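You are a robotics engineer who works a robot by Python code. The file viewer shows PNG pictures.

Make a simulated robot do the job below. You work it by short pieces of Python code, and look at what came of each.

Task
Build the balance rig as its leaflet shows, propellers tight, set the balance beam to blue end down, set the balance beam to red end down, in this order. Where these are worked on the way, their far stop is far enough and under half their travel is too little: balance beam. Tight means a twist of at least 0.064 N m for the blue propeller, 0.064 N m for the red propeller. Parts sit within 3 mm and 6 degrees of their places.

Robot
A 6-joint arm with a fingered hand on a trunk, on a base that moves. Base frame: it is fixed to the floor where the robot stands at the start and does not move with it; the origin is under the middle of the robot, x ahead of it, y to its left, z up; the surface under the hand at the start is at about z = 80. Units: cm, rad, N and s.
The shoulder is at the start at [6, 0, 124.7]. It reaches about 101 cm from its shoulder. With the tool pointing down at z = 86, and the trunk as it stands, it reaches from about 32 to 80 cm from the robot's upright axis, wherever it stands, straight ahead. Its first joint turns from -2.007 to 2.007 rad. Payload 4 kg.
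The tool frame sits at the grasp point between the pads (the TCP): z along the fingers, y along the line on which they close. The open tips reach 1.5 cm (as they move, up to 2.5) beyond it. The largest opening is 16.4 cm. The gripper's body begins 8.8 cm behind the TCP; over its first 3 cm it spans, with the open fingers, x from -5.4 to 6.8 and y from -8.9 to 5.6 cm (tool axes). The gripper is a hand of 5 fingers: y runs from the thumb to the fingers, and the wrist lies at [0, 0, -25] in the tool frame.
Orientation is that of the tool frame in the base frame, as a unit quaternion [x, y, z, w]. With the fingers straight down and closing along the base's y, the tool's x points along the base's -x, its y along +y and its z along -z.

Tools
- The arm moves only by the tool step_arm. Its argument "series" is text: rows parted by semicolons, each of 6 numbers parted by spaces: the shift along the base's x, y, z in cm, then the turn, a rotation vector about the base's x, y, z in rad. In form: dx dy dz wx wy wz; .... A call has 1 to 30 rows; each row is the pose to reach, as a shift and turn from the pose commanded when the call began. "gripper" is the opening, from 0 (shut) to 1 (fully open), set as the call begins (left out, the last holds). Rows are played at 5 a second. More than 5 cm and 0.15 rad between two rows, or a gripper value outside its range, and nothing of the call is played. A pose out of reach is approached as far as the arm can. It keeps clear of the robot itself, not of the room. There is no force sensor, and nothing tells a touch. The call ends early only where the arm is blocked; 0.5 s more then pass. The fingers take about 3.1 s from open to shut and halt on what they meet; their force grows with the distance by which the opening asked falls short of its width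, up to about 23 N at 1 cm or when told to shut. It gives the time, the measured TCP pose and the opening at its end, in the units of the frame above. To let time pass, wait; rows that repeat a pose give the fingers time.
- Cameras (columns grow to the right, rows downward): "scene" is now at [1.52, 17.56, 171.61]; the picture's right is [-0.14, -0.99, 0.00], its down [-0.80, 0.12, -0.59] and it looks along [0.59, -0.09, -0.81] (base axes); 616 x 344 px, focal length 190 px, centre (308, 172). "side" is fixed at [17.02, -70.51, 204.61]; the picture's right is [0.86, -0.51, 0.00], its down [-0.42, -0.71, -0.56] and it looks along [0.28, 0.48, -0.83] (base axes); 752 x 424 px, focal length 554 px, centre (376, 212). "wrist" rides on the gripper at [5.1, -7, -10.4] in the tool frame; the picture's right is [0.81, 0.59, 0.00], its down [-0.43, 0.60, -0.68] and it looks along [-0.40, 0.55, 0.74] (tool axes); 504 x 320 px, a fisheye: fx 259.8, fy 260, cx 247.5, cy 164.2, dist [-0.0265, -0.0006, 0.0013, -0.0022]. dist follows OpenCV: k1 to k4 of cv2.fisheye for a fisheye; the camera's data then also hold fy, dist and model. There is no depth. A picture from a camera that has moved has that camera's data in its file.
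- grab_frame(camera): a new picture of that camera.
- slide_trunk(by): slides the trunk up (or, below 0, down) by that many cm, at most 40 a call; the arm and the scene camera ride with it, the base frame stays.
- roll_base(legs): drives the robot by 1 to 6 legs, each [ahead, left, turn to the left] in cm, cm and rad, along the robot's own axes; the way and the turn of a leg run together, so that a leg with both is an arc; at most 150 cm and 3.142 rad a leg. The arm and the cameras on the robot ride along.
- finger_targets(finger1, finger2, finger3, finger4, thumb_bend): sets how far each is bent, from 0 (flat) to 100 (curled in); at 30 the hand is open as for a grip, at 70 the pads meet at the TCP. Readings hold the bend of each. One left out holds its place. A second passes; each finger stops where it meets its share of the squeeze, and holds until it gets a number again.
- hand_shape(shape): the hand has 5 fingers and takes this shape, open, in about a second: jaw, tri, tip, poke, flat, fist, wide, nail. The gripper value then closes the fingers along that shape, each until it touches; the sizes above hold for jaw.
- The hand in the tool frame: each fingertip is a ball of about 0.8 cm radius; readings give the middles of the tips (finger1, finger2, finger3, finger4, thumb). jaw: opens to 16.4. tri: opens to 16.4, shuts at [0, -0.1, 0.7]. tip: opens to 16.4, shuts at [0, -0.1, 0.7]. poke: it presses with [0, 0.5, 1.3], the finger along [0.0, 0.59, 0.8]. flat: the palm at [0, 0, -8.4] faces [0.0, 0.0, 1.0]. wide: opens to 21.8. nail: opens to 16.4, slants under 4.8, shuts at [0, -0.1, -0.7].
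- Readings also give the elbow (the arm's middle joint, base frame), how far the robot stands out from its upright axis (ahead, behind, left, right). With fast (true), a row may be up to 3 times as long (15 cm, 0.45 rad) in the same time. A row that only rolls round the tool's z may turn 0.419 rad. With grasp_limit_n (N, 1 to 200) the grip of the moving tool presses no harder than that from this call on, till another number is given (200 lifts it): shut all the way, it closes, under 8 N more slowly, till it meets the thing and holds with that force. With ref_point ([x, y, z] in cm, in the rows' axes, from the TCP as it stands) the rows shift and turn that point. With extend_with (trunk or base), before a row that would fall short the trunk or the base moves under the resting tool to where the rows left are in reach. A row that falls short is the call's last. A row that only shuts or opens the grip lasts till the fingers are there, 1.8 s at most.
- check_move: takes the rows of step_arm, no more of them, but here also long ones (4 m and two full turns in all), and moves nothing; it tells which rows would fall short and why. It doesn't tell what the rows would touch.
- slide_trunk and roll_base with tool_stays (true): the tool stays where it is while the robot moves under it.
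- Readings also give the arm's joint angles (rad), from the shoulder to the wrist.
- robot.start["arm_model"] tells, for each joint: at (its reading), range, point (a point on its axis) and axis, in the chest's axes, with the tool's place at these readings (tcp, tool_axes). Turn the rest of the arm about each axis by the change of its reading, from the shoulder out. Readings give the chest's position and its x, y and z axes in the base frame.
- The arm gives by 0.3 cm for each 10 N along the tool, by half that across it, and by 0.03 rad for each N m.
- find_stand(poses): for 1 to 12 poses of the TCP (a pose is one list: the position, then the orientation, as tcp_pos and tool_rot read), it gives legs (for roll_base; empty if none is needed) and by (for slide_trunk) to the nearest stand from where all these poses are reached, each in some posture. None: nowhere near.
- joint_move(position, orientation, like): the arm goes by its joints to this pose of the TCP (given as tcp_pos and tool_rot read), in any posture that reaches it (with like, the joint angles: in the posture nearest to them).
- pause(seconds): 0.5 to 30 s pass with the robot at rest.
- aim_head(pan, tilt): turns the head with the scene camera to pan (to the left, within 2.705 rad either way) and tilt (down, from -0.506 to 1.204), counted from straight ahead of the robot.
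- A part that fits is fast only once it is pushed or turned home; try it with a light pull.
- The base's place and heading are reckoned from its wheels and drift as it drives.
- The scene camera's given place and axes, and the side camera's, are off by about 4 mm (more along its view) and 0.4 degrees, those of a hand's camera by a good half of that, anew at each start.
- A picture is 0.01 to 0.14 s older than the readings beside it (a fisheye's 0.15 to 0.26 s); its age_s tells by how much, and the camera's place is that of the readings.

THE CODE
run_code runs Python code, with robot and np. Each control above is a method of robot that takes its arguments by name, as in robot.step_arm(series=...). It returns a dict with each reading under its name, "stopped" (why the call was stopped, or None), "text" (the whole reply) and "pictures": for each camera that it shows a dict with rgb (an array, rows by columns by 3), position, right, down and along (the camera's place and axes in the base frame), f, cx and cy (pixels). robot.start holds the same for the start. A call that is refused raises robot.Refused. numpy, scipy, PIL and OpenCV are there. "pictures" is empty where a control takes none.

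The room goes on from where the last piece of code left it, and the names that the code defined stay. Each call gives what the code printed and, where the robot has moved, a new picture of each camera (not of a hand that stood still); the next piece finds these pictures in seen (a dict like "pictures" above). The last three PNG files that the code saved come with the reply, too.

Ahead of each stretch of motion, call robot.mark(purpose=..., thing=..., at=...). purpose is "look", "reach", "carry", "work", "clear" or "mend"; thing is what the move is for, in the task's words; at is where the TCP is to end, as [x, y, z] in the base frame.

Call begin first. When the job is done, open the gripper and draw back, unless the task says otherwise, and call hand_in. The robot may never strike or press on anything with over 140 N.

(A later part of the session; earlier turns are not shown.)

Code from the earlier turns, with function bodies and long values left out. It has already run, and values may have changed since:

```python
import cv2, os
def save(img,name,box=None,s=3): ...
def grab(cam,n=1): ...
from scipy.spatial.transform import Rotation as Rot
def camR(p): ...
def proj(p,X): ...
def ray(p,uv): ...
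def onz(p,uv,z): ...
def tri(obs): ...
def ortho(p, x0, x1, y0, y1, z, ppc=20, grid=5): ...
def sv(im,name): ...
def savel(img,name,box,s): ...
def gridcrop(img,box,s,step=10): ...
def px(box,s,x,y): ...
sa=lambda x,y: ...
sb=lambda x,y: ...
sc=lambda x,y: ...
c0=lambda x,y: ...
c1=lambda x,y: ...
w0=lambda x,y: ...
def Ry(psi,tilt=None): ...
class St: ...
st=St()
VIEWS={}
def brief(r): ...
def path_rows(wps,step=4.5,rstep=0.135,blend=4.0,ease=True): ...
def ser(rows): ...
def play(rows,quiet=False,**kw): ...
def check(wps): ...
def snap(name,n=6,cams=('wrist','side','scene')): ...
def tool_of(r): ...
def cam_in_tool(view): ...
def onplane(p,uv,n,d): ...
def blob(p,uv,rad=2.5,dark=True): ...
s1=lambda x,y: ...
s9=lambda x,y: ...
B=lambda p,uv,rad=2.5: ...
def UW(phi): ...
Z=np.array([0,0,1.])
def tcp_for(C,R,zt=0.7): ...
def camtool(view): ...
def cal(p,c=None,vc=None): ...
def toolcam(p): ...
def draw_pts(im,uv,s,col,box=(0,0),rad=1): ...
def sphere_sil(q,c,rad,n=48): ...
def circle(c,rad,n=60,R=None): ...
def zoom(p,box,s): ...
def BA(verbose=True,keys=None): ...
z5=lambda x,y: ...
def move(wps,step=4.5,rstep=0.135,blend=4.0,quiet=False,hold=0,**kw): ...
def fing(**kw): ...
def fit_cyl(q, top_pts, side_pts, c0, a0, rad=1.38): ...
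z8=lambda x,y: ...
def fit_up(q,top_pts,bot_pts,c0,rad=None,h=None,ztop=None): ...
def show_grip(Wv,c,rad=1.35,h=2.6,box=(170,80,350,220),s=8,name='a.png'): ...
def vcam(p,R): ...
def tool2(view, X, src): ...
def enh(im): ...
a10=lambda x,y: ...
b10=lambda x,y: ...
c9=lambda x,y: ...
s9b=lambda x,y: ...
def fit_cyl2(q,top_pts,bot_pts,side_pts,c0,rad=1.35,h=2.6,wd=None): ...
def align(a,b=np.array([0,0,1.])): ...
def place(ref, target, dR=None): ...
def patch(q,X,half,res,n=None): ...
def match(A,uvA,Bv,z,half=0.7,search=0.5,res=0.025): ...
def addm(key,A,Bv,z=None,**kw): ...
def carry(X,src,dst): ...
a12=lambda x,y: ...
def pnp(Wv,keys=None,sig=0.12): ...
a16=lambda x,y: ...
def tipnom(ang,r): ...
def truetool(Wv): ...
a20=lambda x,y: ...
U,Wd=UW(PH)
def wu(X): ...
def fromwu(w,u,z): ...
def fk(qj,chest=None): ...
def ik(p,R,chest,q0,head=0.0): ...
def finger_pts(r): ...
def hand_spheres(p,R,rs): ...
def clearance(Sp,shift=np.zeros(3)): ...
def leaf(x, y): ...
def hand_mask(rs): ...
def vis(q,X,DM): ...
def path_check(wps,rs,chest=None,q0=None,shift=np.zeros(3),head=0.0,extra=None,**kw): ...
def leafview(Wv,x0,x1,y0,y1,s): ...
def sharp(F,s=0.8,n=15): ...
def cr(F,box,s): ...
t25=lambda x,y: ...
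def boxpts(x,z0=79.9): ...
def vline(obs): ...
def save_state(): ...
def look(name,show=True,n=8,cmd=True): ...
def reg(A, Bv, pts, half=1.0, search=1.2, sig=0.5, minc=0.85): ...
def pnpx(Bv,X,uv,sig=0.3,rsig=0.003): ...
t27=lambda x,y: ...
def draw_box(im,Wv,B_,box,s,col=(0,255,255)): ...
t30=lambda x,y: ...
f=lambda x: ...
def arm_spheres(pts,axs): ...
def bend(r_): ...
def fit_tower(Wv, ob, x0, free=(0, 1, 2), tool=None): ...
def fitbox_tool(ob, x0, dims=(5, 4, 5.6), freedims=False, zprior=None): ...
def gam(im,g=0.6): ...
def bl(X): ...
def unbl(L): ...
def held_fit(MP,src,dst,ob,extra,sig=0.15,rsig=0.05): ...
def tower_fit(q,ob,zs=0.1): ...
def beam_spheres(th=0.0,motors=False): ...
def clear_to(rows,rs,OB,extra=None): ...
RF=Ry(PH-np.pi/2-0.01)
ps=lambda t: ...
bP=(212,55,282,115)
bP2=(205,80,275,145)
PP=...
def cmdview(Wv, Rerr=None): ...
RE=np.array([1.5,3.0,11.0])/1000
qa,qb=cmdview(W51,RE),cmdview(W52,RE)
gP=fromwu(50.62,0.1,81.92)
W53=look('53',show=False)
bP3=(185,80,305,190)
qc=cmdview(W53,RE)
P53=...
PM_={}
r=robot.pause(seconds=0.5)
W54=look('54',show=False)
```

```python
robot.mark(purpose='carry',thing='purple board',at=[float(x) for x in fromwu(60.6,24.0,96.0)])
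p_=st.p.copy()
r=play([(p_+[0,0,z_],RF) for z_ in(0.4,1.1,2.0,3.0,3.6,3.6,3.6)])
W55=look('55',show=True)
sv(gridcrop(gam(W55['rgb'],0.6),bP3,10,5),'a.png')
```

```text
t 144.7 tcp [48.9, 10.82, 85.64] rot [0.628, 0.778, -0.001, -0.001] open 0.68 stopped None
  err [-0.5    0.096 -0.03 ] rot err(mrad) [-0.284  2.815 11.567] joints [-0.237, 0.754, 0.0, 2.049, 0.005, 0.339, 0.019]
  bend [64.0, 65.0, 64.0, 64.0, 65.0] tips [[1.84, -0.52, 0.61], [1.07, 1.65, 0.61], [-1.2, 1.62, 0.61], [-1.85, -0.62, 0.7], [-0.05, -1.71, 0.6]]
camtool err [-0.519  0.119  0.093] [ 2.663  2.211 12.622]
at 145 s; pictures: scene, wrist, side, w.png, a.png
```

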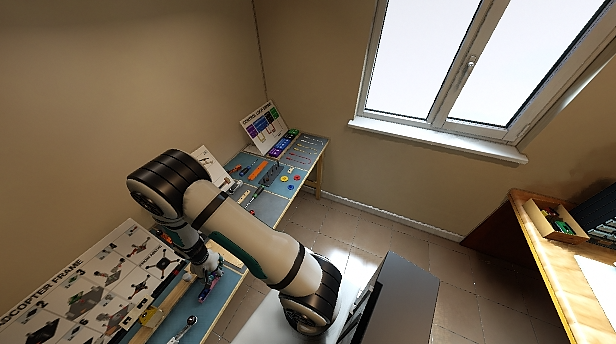

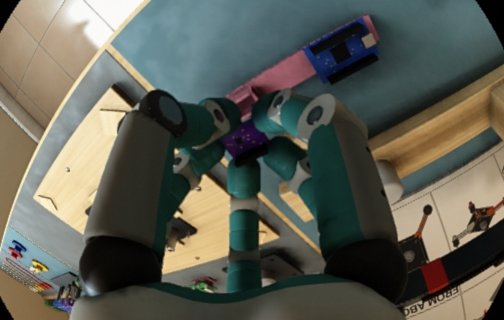

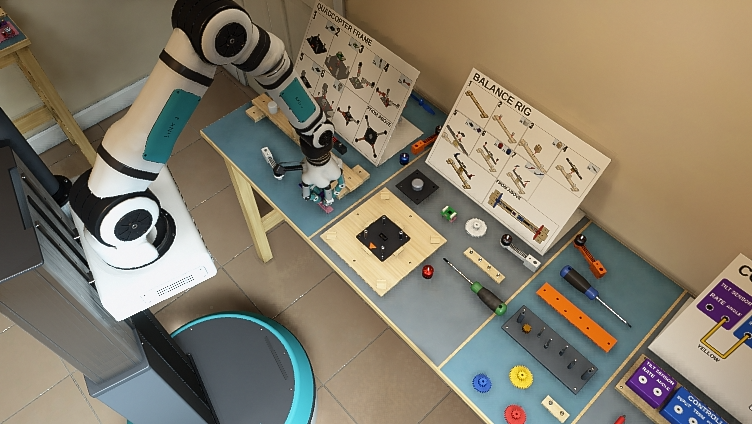

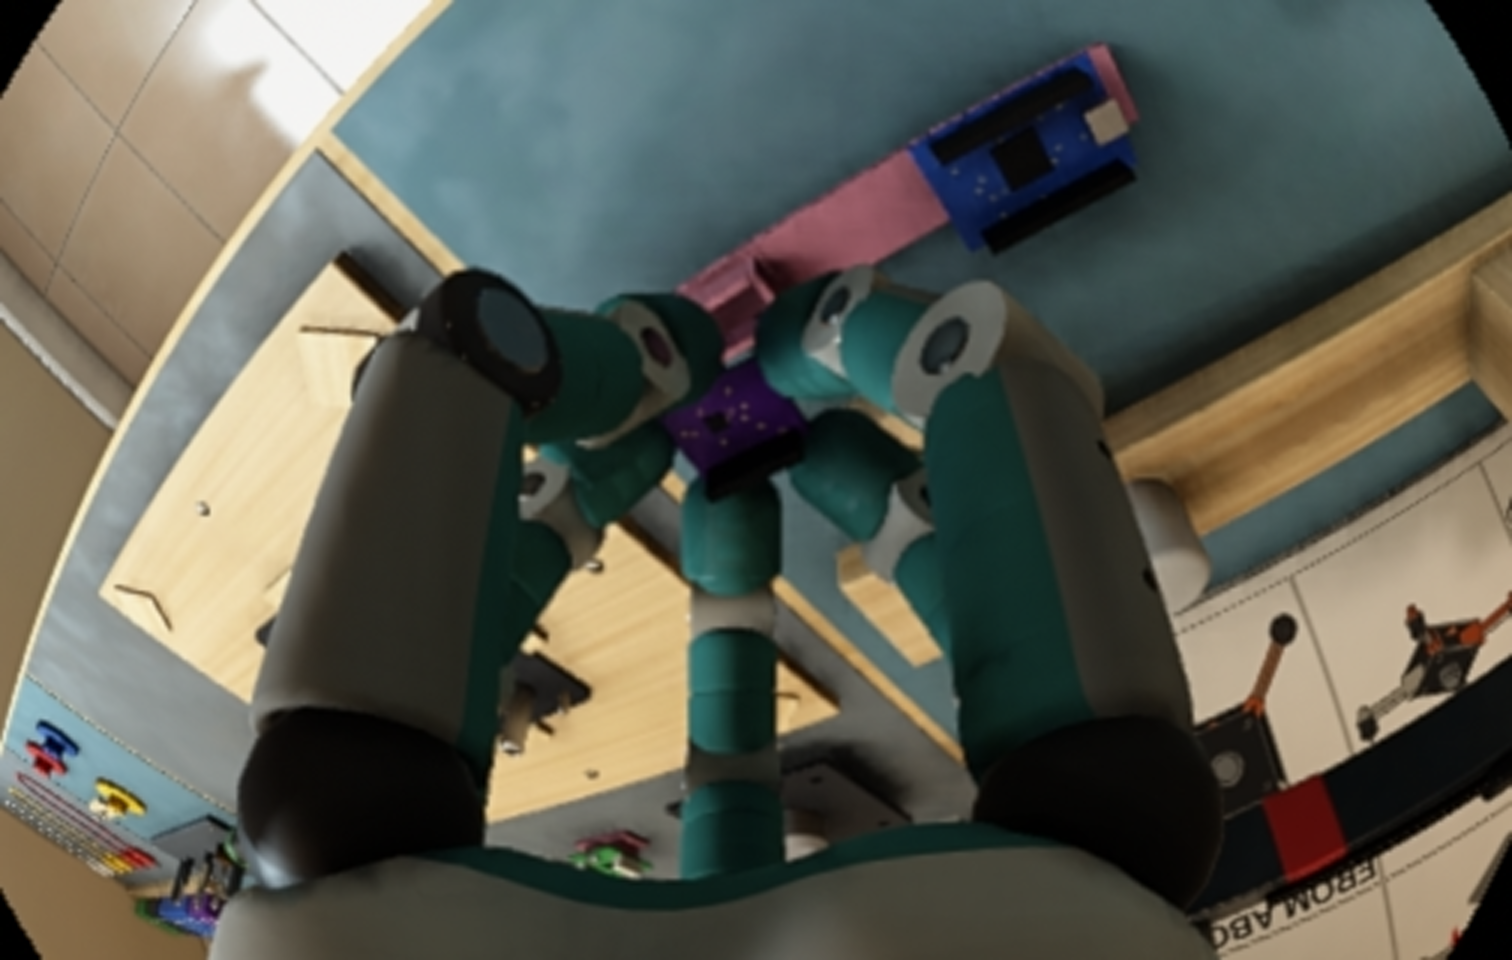

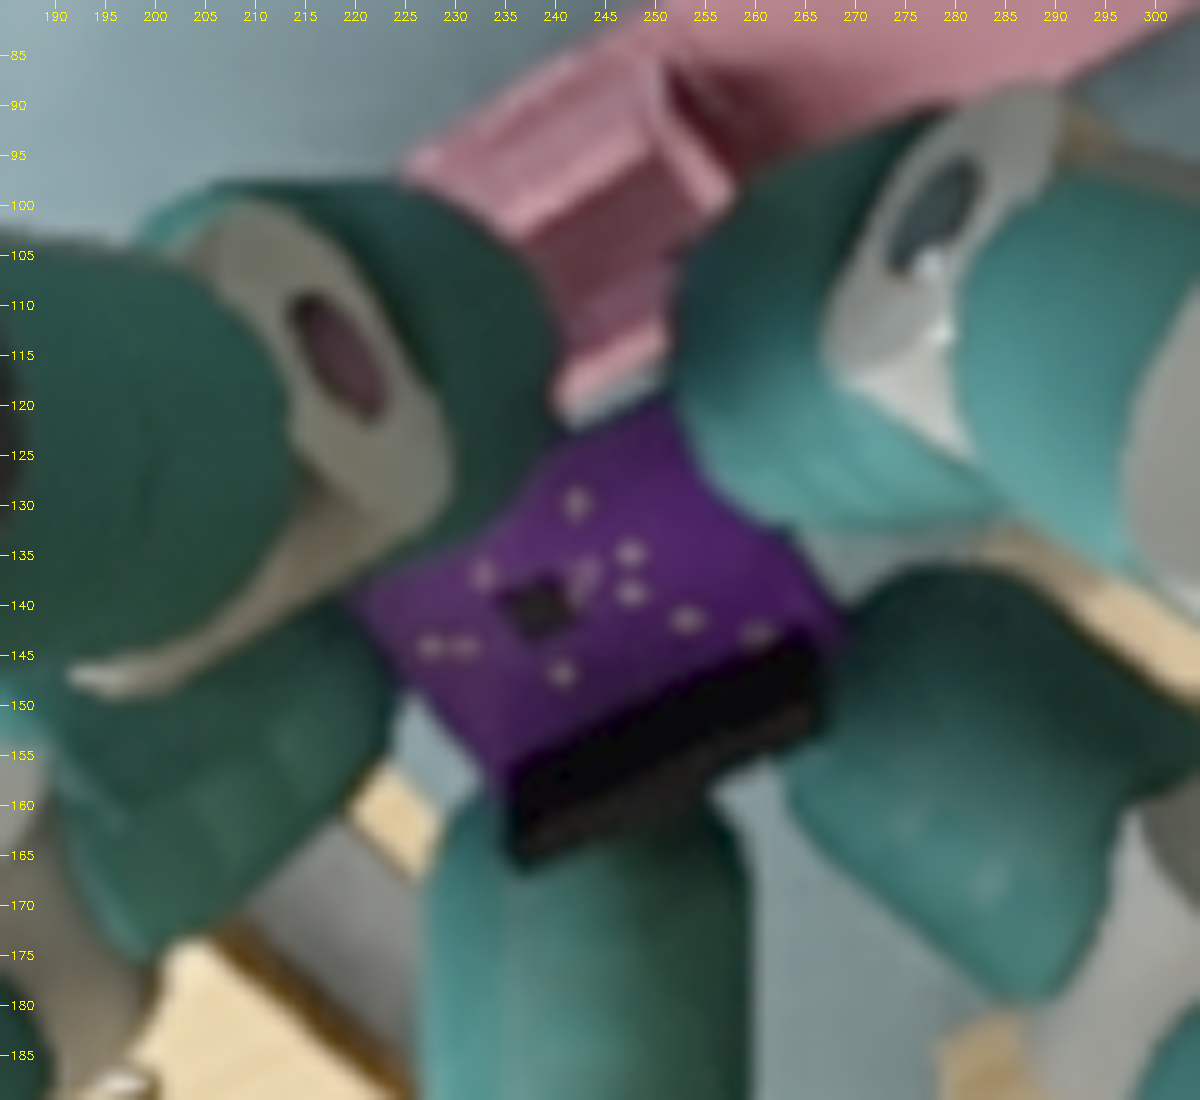

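```python
qd=cmdview(W55,RE)
for z_ in (80.7,80.9,81.1): print(z_,wu(np.array([onz(qd,px(bP3,10,*x),z_) for x in [(530,240),(655,165),(575,390),(665,335),(700,215)]])))
hov=fromwu(60.55,24.0,101.3)
wps=[(fromwu(51,4,97.5),RF),(fromwu(56,16,102),RF),(hov,RF)]
rows=path_rows(wps); print(clear_to(rows,[1.9]*5,beam_spheres())); path_check(wps,[1.9]*5)
r=play(rows+[rows[-1]]*2)
W56=look('56')
```

```text
80.7 [[50.286 -0.284 80.7  ]
 [50.311  0.743 80.7  ]
 [51.448 -0.763 80.7  ]
 [51.447  0.018 80.7  ]
 [50.802  0.767 80.7  ]]
80.9 [[50.201 -0.212 80.9  ]
 [50.226  0.803 80.9  ]
 [51.348 -0.684 80.9  ]
 [51.347  0.087 80.9  ]
 [50.711  0.826 80.9  ]]
81.1 [[50.117 -0.139 81.1  ]
 [50.142  0.862 81.1  ]
 [51.249 -0.605 81.1  ]
 [51.248  0.156 81.1  ]
 [50.62   0.885 81.1  ]]
[3.1 4.  6.  6.4 6.4 5.5 4.9 4.5 4.5]
9 rows; ik ok True hand {'wall': 34.6, 'table': 6.5, 'quad': 15.7, 'rig': 28.4} arm {'wall': 35.1, 'table': 29.0, 'quad': 26.6, 'rig': 39.2} 
  q end [-0.637  0.716  0.     1.54   0.     0.886  0.436] qmin [-0.637  0.49   0.     1.54  -0.     0.383  0.046] qmax [-0.247  0.716  0.     2.073  0.     0.886  0.436]
t 147.0 tcp [53.73, 36.14, 101.48] rot [0.628, 0.778, -0.002, -0.001] open 0.51 stopped None
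  err [-0.451 -0.009  0.18 ] rot err(mrad) [-1.833  4.08  11.567] joints [-0.641, 0.7, 0.0, 1.555, 0.002, 0.887, 0.428]
  bend [65.0, 63.0, 63.0, 64.0, 66.0] tips [[1.74, -0.62, 0.6], [1.55, 1.61, 0.63], [-1.32, 1.65, 0.67], [-1.95, -0.51, 0.7], [0.02, -1.53, 0.69]]
camtool err [-0.425  0.033  0.122] [ 1.804  4.048 13.658]
at 147 s; pictures: scene, wrist, side, w.png
```

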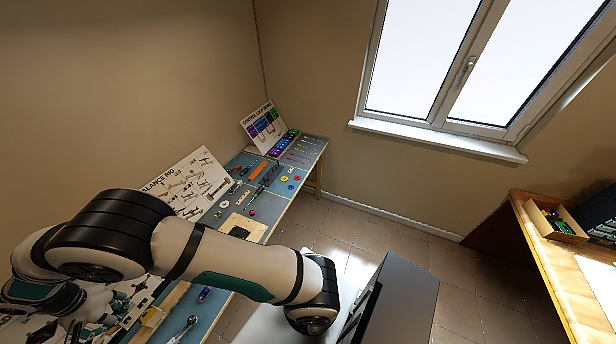

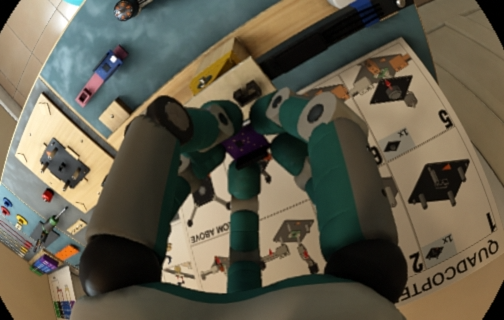

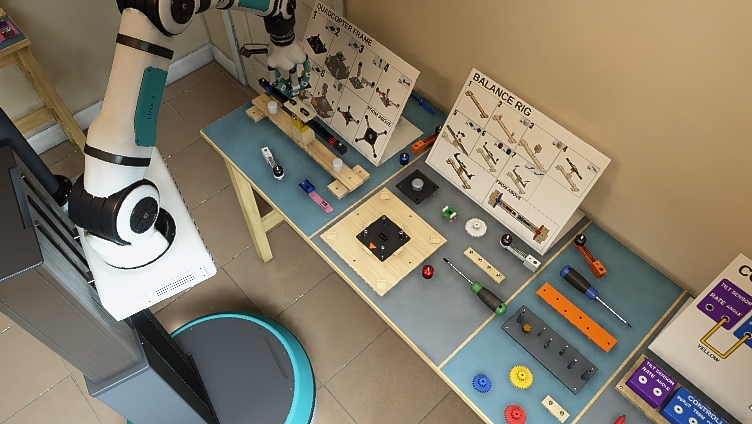

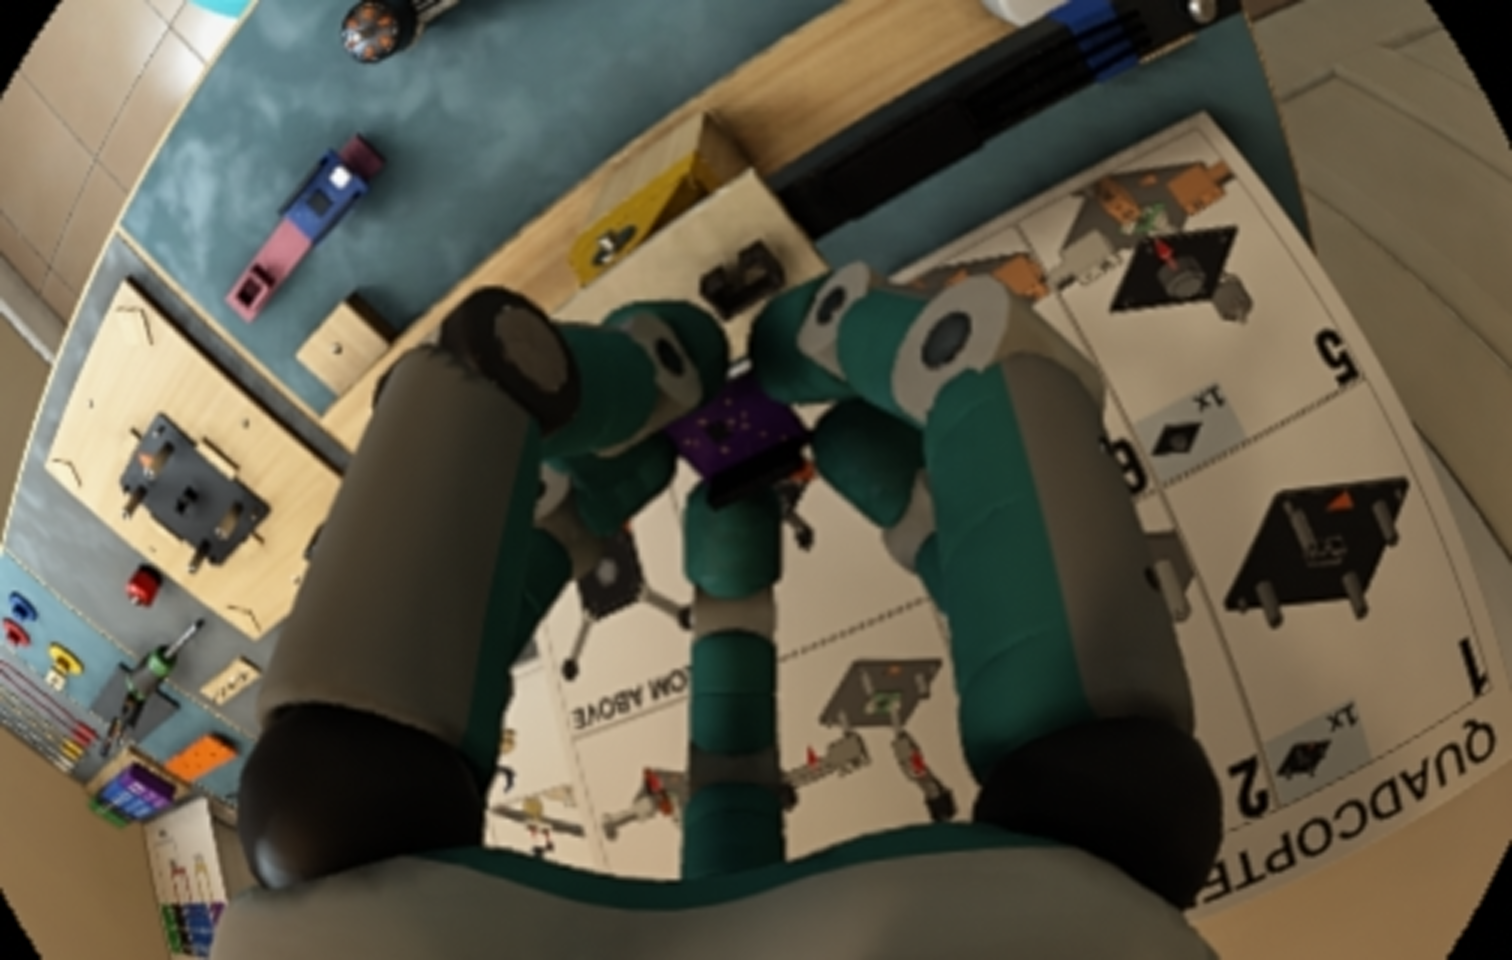

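```python
W56['rgb']=np.mean([robot.grab_frame(camera='wrist')['pictures']['wrist']['rgb'].astype(float) for i in range(20)],0)
def gam(im,g=0.6): return np.clip(255*(im/255.)**g+0.5,0,255).astype(np.uint8)
bP4=(215,110,285,180); sv(gridcrop(gam(W56['rgb'],0.45),bP4,16,5),'a.png')
bP5=(185,35,290,115); sv(gridcrop(gam(W56['rgb'],0.55),bP5,12,5),'b.png')
W56['rgb']=W56['rgb'].astype(np.uint8)
```

```text
at 147 s; pictures: a.png, b.png
```

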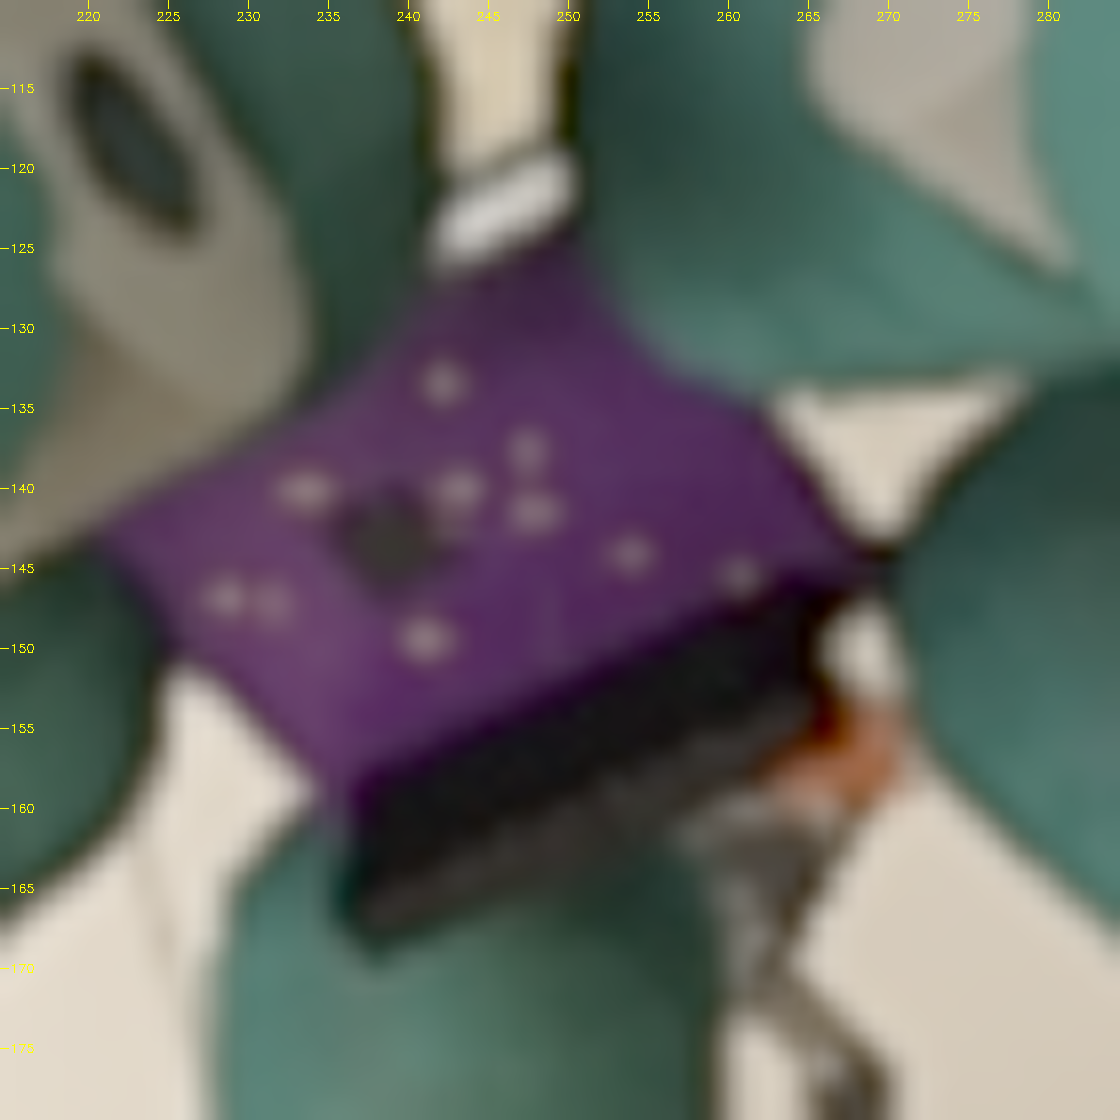

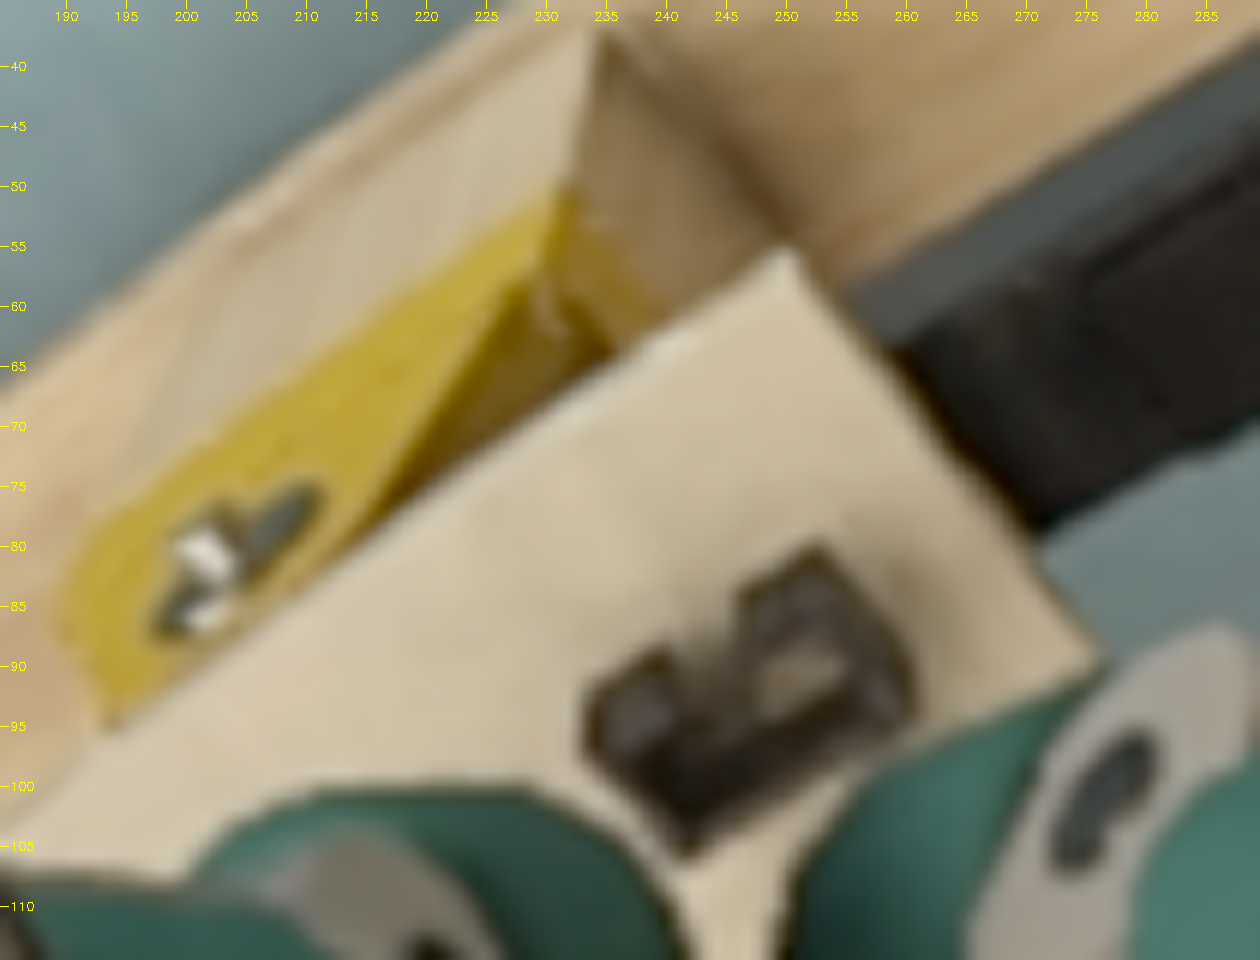

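```python
dots53={'chip':(549,613),'d1':(578,511),'d2':(642,592),'d3':(697,619),'d4':(576,674),'d5':(495,580),'d6':(636,553),'d7':(444,660),'d8':(479,660),'d9':(769,622),'bl':(868,628)}
W53c=W53; q53=cal(W53)
PMp={k:onz(q53,px(bP3,10,*x),81.37) for k,x in dots53.items()}
PMp['hdr']=onz(q53,px(bP3,10,551,881),82.02); PMp['hdrb']=onz(q53,px(bP3,10,540,765),81.35); PMp['hdrb2']=onz(q53,px(bP3,10,812,618),81.35)
cs=np.array([onz(q53,px(bP3,10,*x),81.35) for x in[(312,597),(677,382),(868,628)]]); e1=(cs[1]-cs[0])/np.linalg.norm(cs[1]-cs[0]); print('yaw of front edge',np.arctan2(-wu(e1)[0],wu(e1)[1]))
e2=PMp['hdrb2']-PMp['hdrb']; print('yaw of header',np.arctan2(-wu(e2)[0],wu(e2)[1]), wu(PMp['hdr']),wu(PMp['hdrb']),wu(PMp['hdrb2']))
cP=(cs[0]+cs[1])/2+0.98*Wd; print(wu(cP),wu(cs))
EXP=np.array([cP,cP+Z,cP+Rot.from_rotvec([0,0,-0.003]).apply(U),cP-1.0*Z])
ob56={'chip':(388,540),'d1':(442,383),'d2':(536,511),'d3':(630,553),'d4':(426,640),'d5':(305,490),'d6':(528,450),'d7':(228,597),'d8':(270,603),'d9':(741,576),'hdr':(375,968),'hdrb':(358,780),'hdrb2':(800,577)}
ob56={k:px(bP4,16,*x) for k,x in ob56.items()}
E56=held_fit(PMp,W53,W56,ob56,EXP,sig=0.15,rsig=0.07); print(wu(E56))
q56=cal(W56)
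print('deck corner',wu(onz(q56,px(bP5,12,790,250),94.25)),'edge',wu(onz(q56,px(bP5,12,110,730),94.25)),wu(onz(q56,px(bP5,12,1105,665),94.25)))
print('socket bottom',[wu(onz(q56,px(bP5,12,*x),94.25)) for x in[(820,538),(585,690),(918,665)]])
print('socket top',[wu(onz(q56,px(bP5,12,*x),95.08)) for x in[(578,745),(685,865),(920,715)]])
print('foot corner',wu(onz(q56,px(bP5,12,572,182),88.0)),'tower bottom',wu(onz(q56,px(bP5,12,600,28),82.4)))
print('stud',wu(onplane(q56,w0(1205,8),Wd,60.7)))
```

```text
yaw of front edge -0.015571038073354875
yaw of header -0.010130786331338409 [51.494 -0.828 82.02 ] [51.23  -0.729 81.35 ] [51.248  1.102 81.35 ]
[50.551  0.182 81.35 ] [[49.552 -1.01  81.35 ]
 [49.589  1.374 81.35 ]
 [51.482  1.314 81.35 ]]
held [ 0.111 -0.087  0.061  0.037 -0.016 -0.039] [ 0.  -0.   0.  -0.1  0.1  0.2 -0.4  0.6  0.  -0.1 -0.  -0.5  0.2  0.1
 -0.6  0.5  0.2  0.3 -0.2 -0.2 -0.4 -0.2  0.3 -0.1  0.4 -0.4]
[[ 60.57   23.974 100.791]
 [ 60.548  23.941 101.791]
 [ 60.61   24.972 100.825]
 [ 60.592  24.007  99.792]]
deck corner [58.517 25.919 94.25 ] edge [58.552 20.566 94.25 ] [61.902 25.932 94.25 ]
socket bottom [array([60.166, 24.972, 94.25 ]), array([60.169, 23.17 , 94.25 ]), array([61.238, 24.966, 94.25 ])]
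socket top [array([60.139, 23.192, 95.08 ]), array([61.199, 23.214, 95.08 ]), array([61.17 , 24.985, 95.08 ])]
foot corner [58.746 23.72  88.   ] tower bottom [58.809 23.611 82.4  ]
stud [60.7   38.274 93.451]
at 147 s; pictures: none, as the robot has not moved
```

```python
SK=fromwu(60.68,24.08,95.08)
ax_=wu(E56[2])-wu(E56[0]); yb=np.arctan2(-ax_[0],ax_[1])-0.008; print(yb)
dR=Rot.from_rotvec([0,0,0.004-yb])*Rot.from_rotvec(0.7*align(E56[1]-E56[0]).as_rotvec()); print(dR.as_rotvec())
p1,R1=place(E56[3],SK+[0,0,0.75],dR); print(p1-st.p)
r=move([(p1,R1)],step=1.8,hold=2)
def look2(name,n=20):
    v=look(name,show=False,n=n); return v
W57=look2('57')
sv(gridcrop(gam(W57['rgb'],0.45),bP4,16,5),'a.png')
bP6=(175,45,305,135); sv(gridcrop(gam(W57['rgb'],0.55),bP6,10,5),'b.png')
```

```text
-0.04814186160278248
[-0.026  0.01   0.052]
[ 0.085  0.128 -3.962]
t 148.3 tcp [53.92, 36.25, 97.49] rot [0.609, 0.793, -0.011, 0.005] open 0.51 stopped None
  err [-0.346 -0.027  0.152] rot err(mrad) [ 2.838 -3.482  7.882] joints [-0.649, 0.778, 0.0, 1.532, -0.021, 0.845, 0.401]
  bend [65.0, 63.0, 63.0, 64.0, 66.0] tips [[1.74, -0.62, 0.6], [1.55, 1.61, 0.63], [-1.32, 1.65, 0.67], [-1.95, -0.51, 0.7], [0.02, -1.53, 0.69]]
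camtool err [-0.358 -0.056  0.208] [ 4.392 -5.579  6.856]
at 148 s; pictures: scene, wrist, side, a.png, b.png
```

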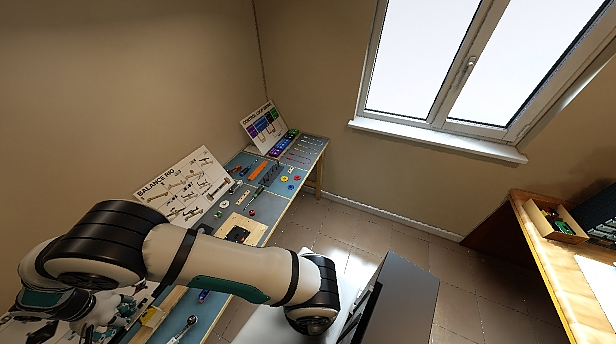

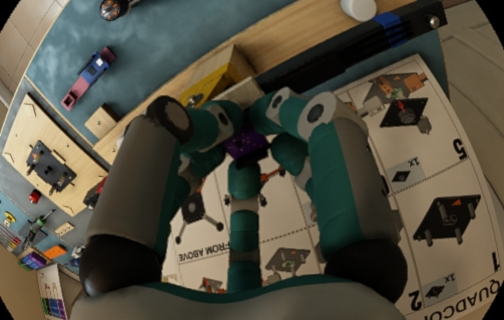

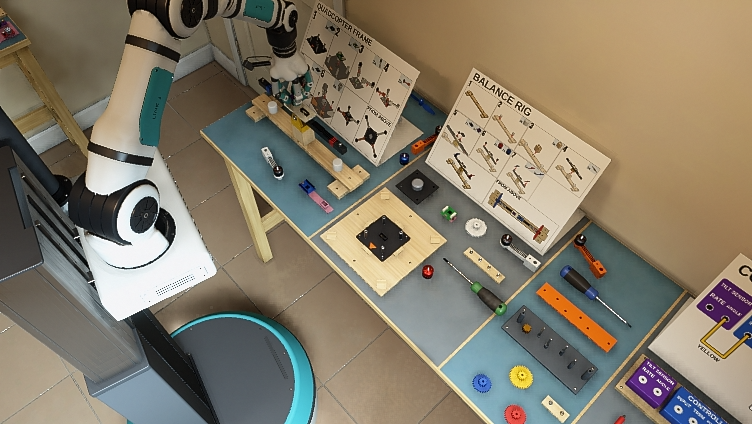

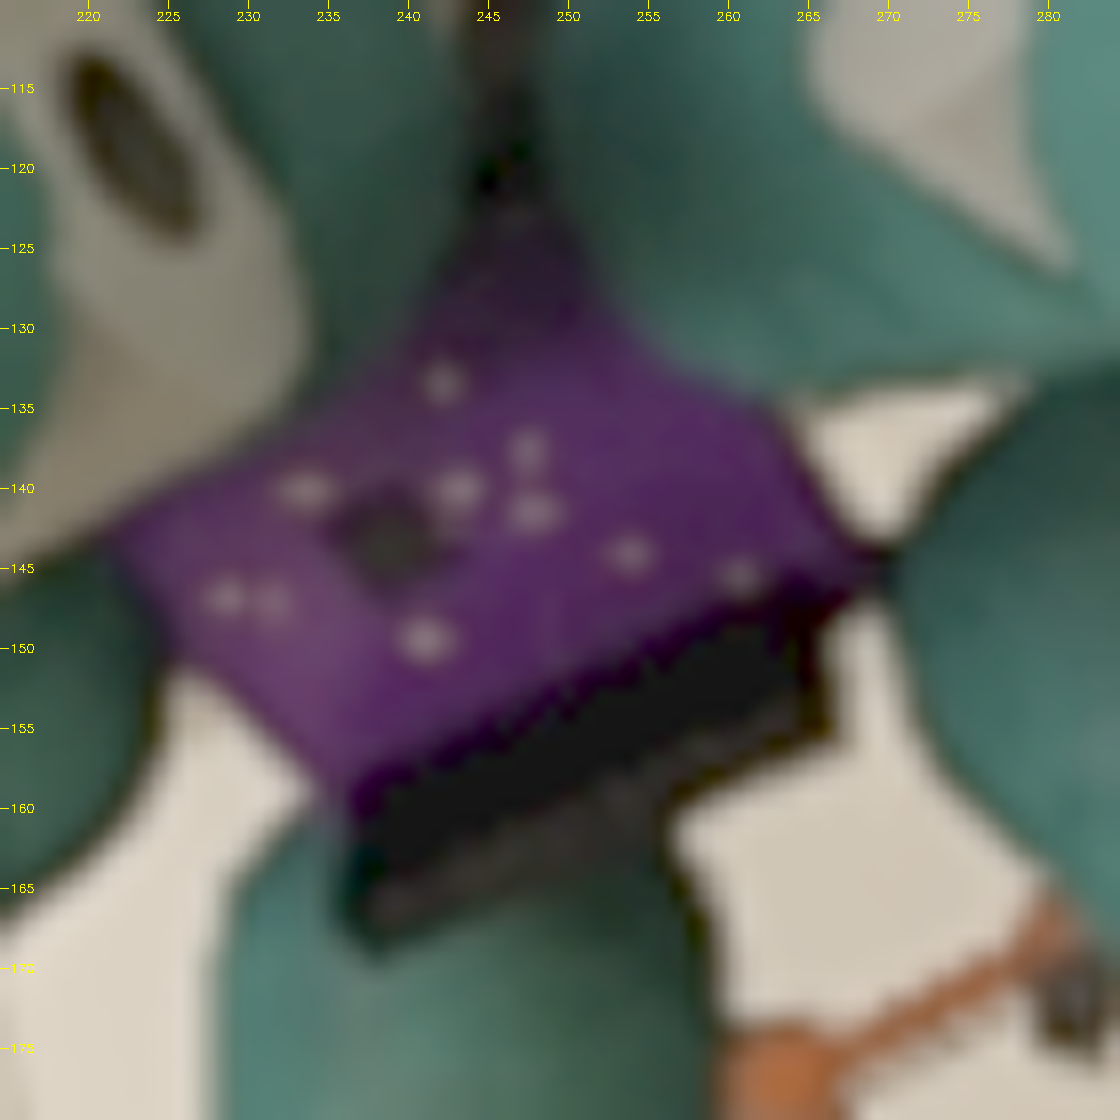

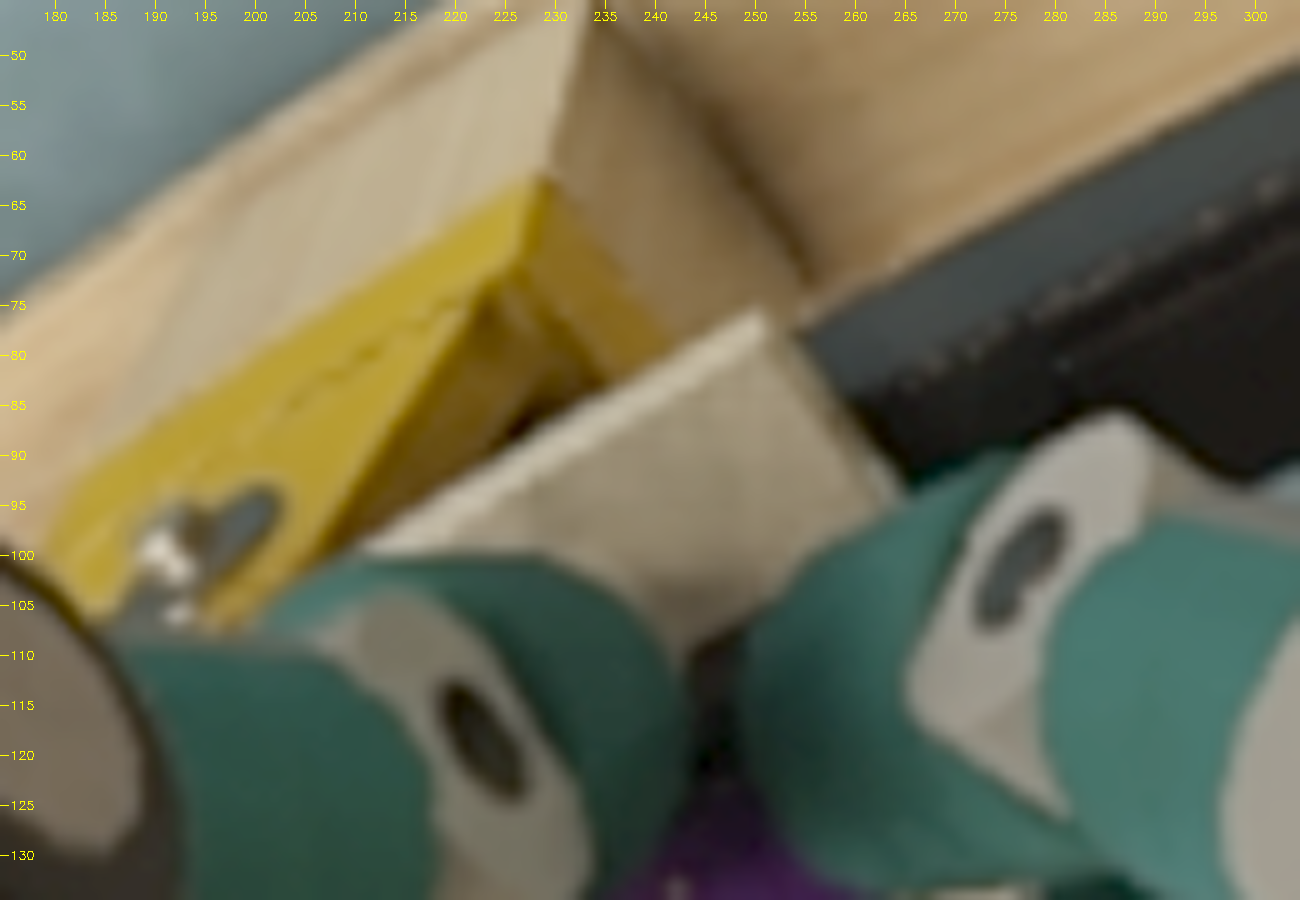

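```python
q57=cal(W57)
for nm,a_,b_,z_ in [('deck low corner',(790,248),(763,306),93.85),('foot corner',(572,182),(545,172),88.0),('nut',(203,553),(165,552),92.5)]:
    print(nm,wu(onz(q56,px(bP5,12,*a_),z_)),wu(onz(q57,px(bP6,10,*b_),z_)),wu(tri([(q56,px(bP5,12,*a_)),(q57,px(bP6,10,*b_))])[0]))
print('socket front edge',wu(onz(q57,px(bP6,10,715,640),94.25)))
E57=held_fit(PMp,W53,W57,ob56,EXP,sig=0.15,rsig=0.07); print(wu(E57))
print('stud',wu(onplane(q57,np.array([434.,21.]),Wd,60.7)))
```

```text
deck low corner [58.616 25.852 93.85 ] [58.569 25.828 93.85 ] [58.666 25.789 93.614]
foot corner [58.746 23.72  88.   ] [58.674 23.593 88.   ] [58.523 23.863 88.805]
nut [58.399 21.139 92.5  ] [58.32  21.119 92.5  ] [58.405 21.051 92.334]
socket front edge [60.141 24.48  94.25 ]
held [ 0.115 -0.081  0.063  0.037 -0.015 -0.038] [ 0.  -0.   0.  -0.1  0.1  0.2 -0.4  0.6  0.  -0.1 -0.  -0.5  0.2  0.1
 -0.6  0.5  0.2  0.3 -0.2 -0.2 -0.4 -0.2  0.3 -0.1  0.4 -0.4]
[[60.679 24.07  96.83 ]
 [60.662 24.059 97.83 ]
 [60.674 25.07  96.841]
 [60.696 24.081 95.83 ]]
stud [60.7   38.325 93.193]
at 148 s; pictures: none, as the robot has not moved
```

```python
p0=st.p-0.055*Wd-0.03*U; zt=E57[0][2]
robot.mark(purpose='work',thing='purple board',at=[float(x) for x in p0+[0,0,95.25-zt]])
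r=play([(p0+[0,0,z_-zt],st.R) for z_ in (96.45,96.1,95.8,95.5,95.4,95.4,95.4)])
W58=look2('58')
sv(gridcrop(gam(W58['rgb'],0.45),bP4,12,5),'a.png')
save(W58['rgb'],'w.png',None,3)
def stud_px(Wv,guess,r_=7):
    g=Wv['rgb'].astype(float).mean(2); x,y=map(int,guess); sub=cv2.GaussianBlur(g,(0,0),1.0)[max(y-r_,0):y+r_,x-r_:x+r_]; i,j=np.unravel_index(sub.argmax(),sub.shape); return np.array([x-r_+j,max(y-r_,0)+i],float)
```

```text
t 150.2 tcp [53.81, 36.22, 96.21] rot [0.61, 0.793, -0.011, 0.005] open 0.51 stopped None
  err [-0.408 -0.016  0.302] rot err(mrad) [ 2.845 -3.506  6.297] joints [-0.649, 0.803, 0.0, 1.531, -0.021, 0.822, 0.405]
  bend [66.0, 64.0, 64.0, 64.0, 66.0] tips [[1.74, -0.5, 0.5], [1.14, 1.64, 0.63], [-1.22, 1.8, 0.69], [-1.95, -0.51, 0.7], [-0.01, -1.68, 0.71]]
camtool err [-0.434 -0.034  0.281] [ 5.699 -5.312  6.54 ]
at 151 s; pictures: scene, wrist, side, a.png, w.png
```

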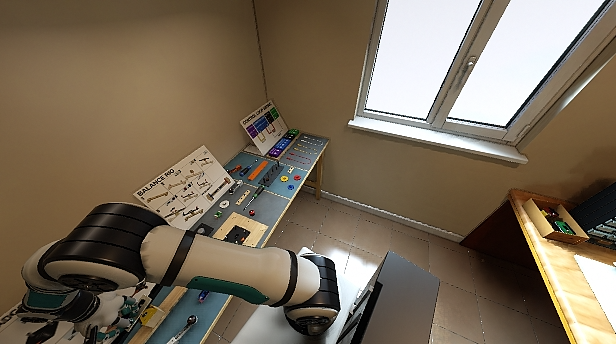

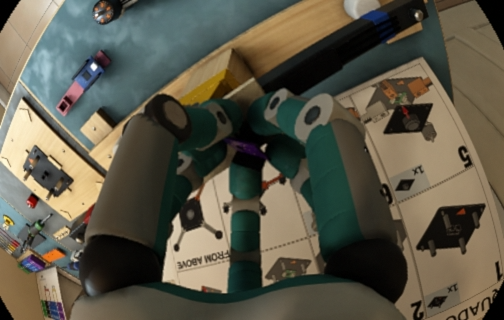

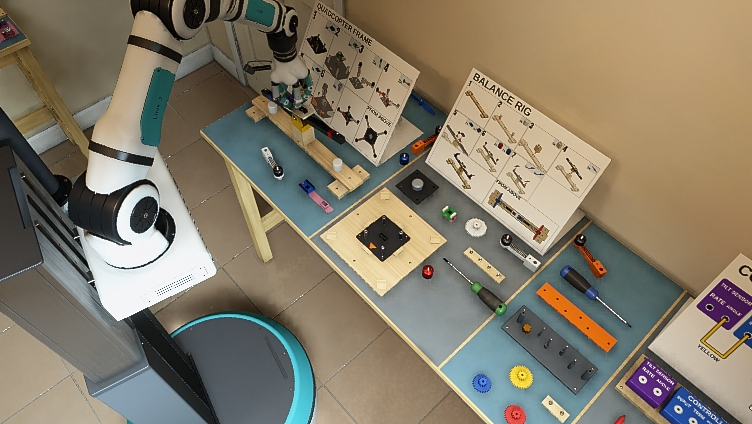

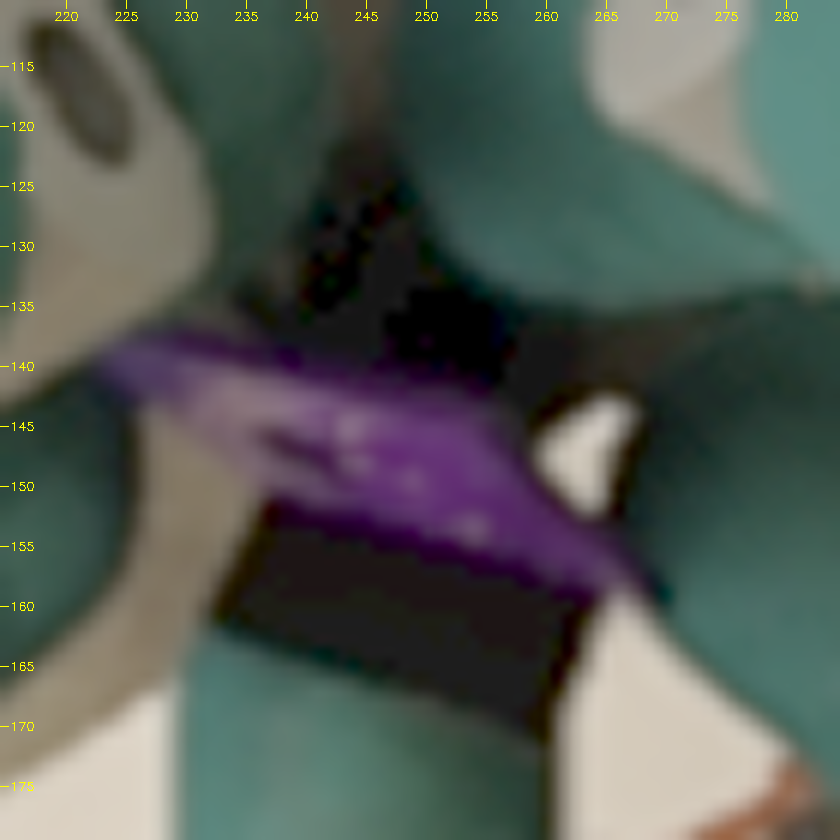

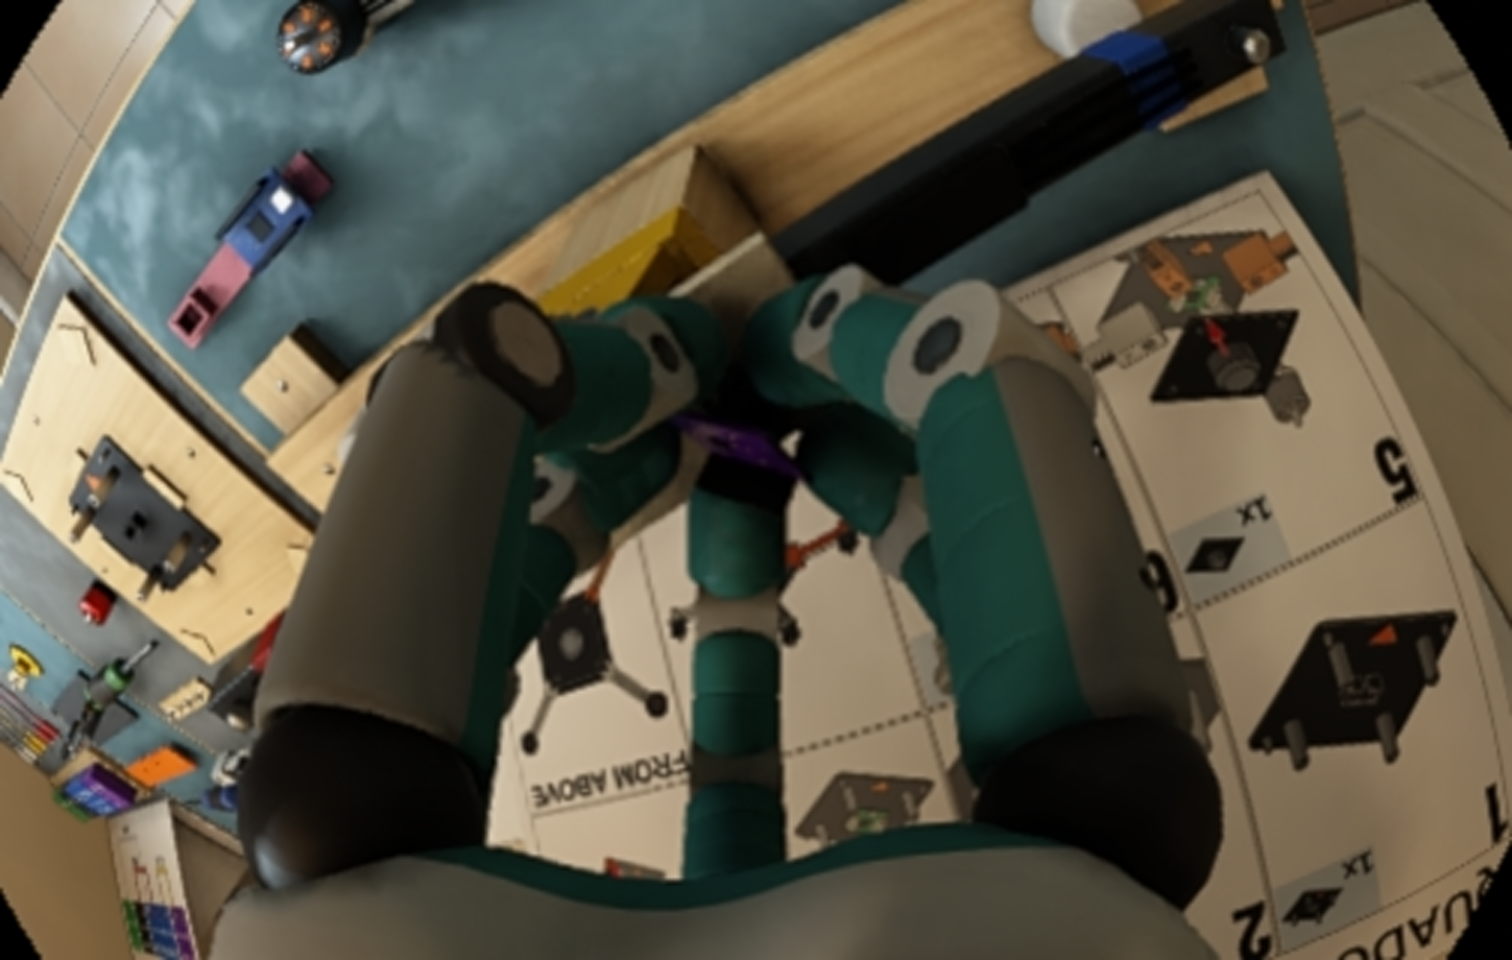

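```python
F58=np.mean([robot.grab_frame(camera='wrist')['pictures']['wrist']['rgb'].astype(float) for i in range(40)],0)
bP7=(212,105,282,180)
im=np.clip(F58/60.,0,1)**0.6*255
sv(gridcrop(im.astype(np.uint8),bP7,16,5),'a.png')
q58=cal(W58)
for v_,uv in((q56,w0(1205,8)),(q57,np.array([434.,21.])),(q58,w0(1255,45))): print('stud',wu(onplane(v_,uv,Wd,60.7)))
save(VIEWS['58']['side']['rgb'],'b.png',(240,50,360,170),9)
PMp['fr']=cs[0]; PMp['fl']=cs[1]; PMp['hdr2']=PMp['hdr']+1.95*U; PMp['hdrf']=PMp['hdrb']+0.67*Z; PMp['hdrf2']=PMp['hdrb2']+0.67*Z
```

```text
stud [60.7   38.274 93.451]
stud [60.7   38.325 93.193]
stud [60.7   38.259 89.727]
at 151 s; pictures: a.png, b.png
```

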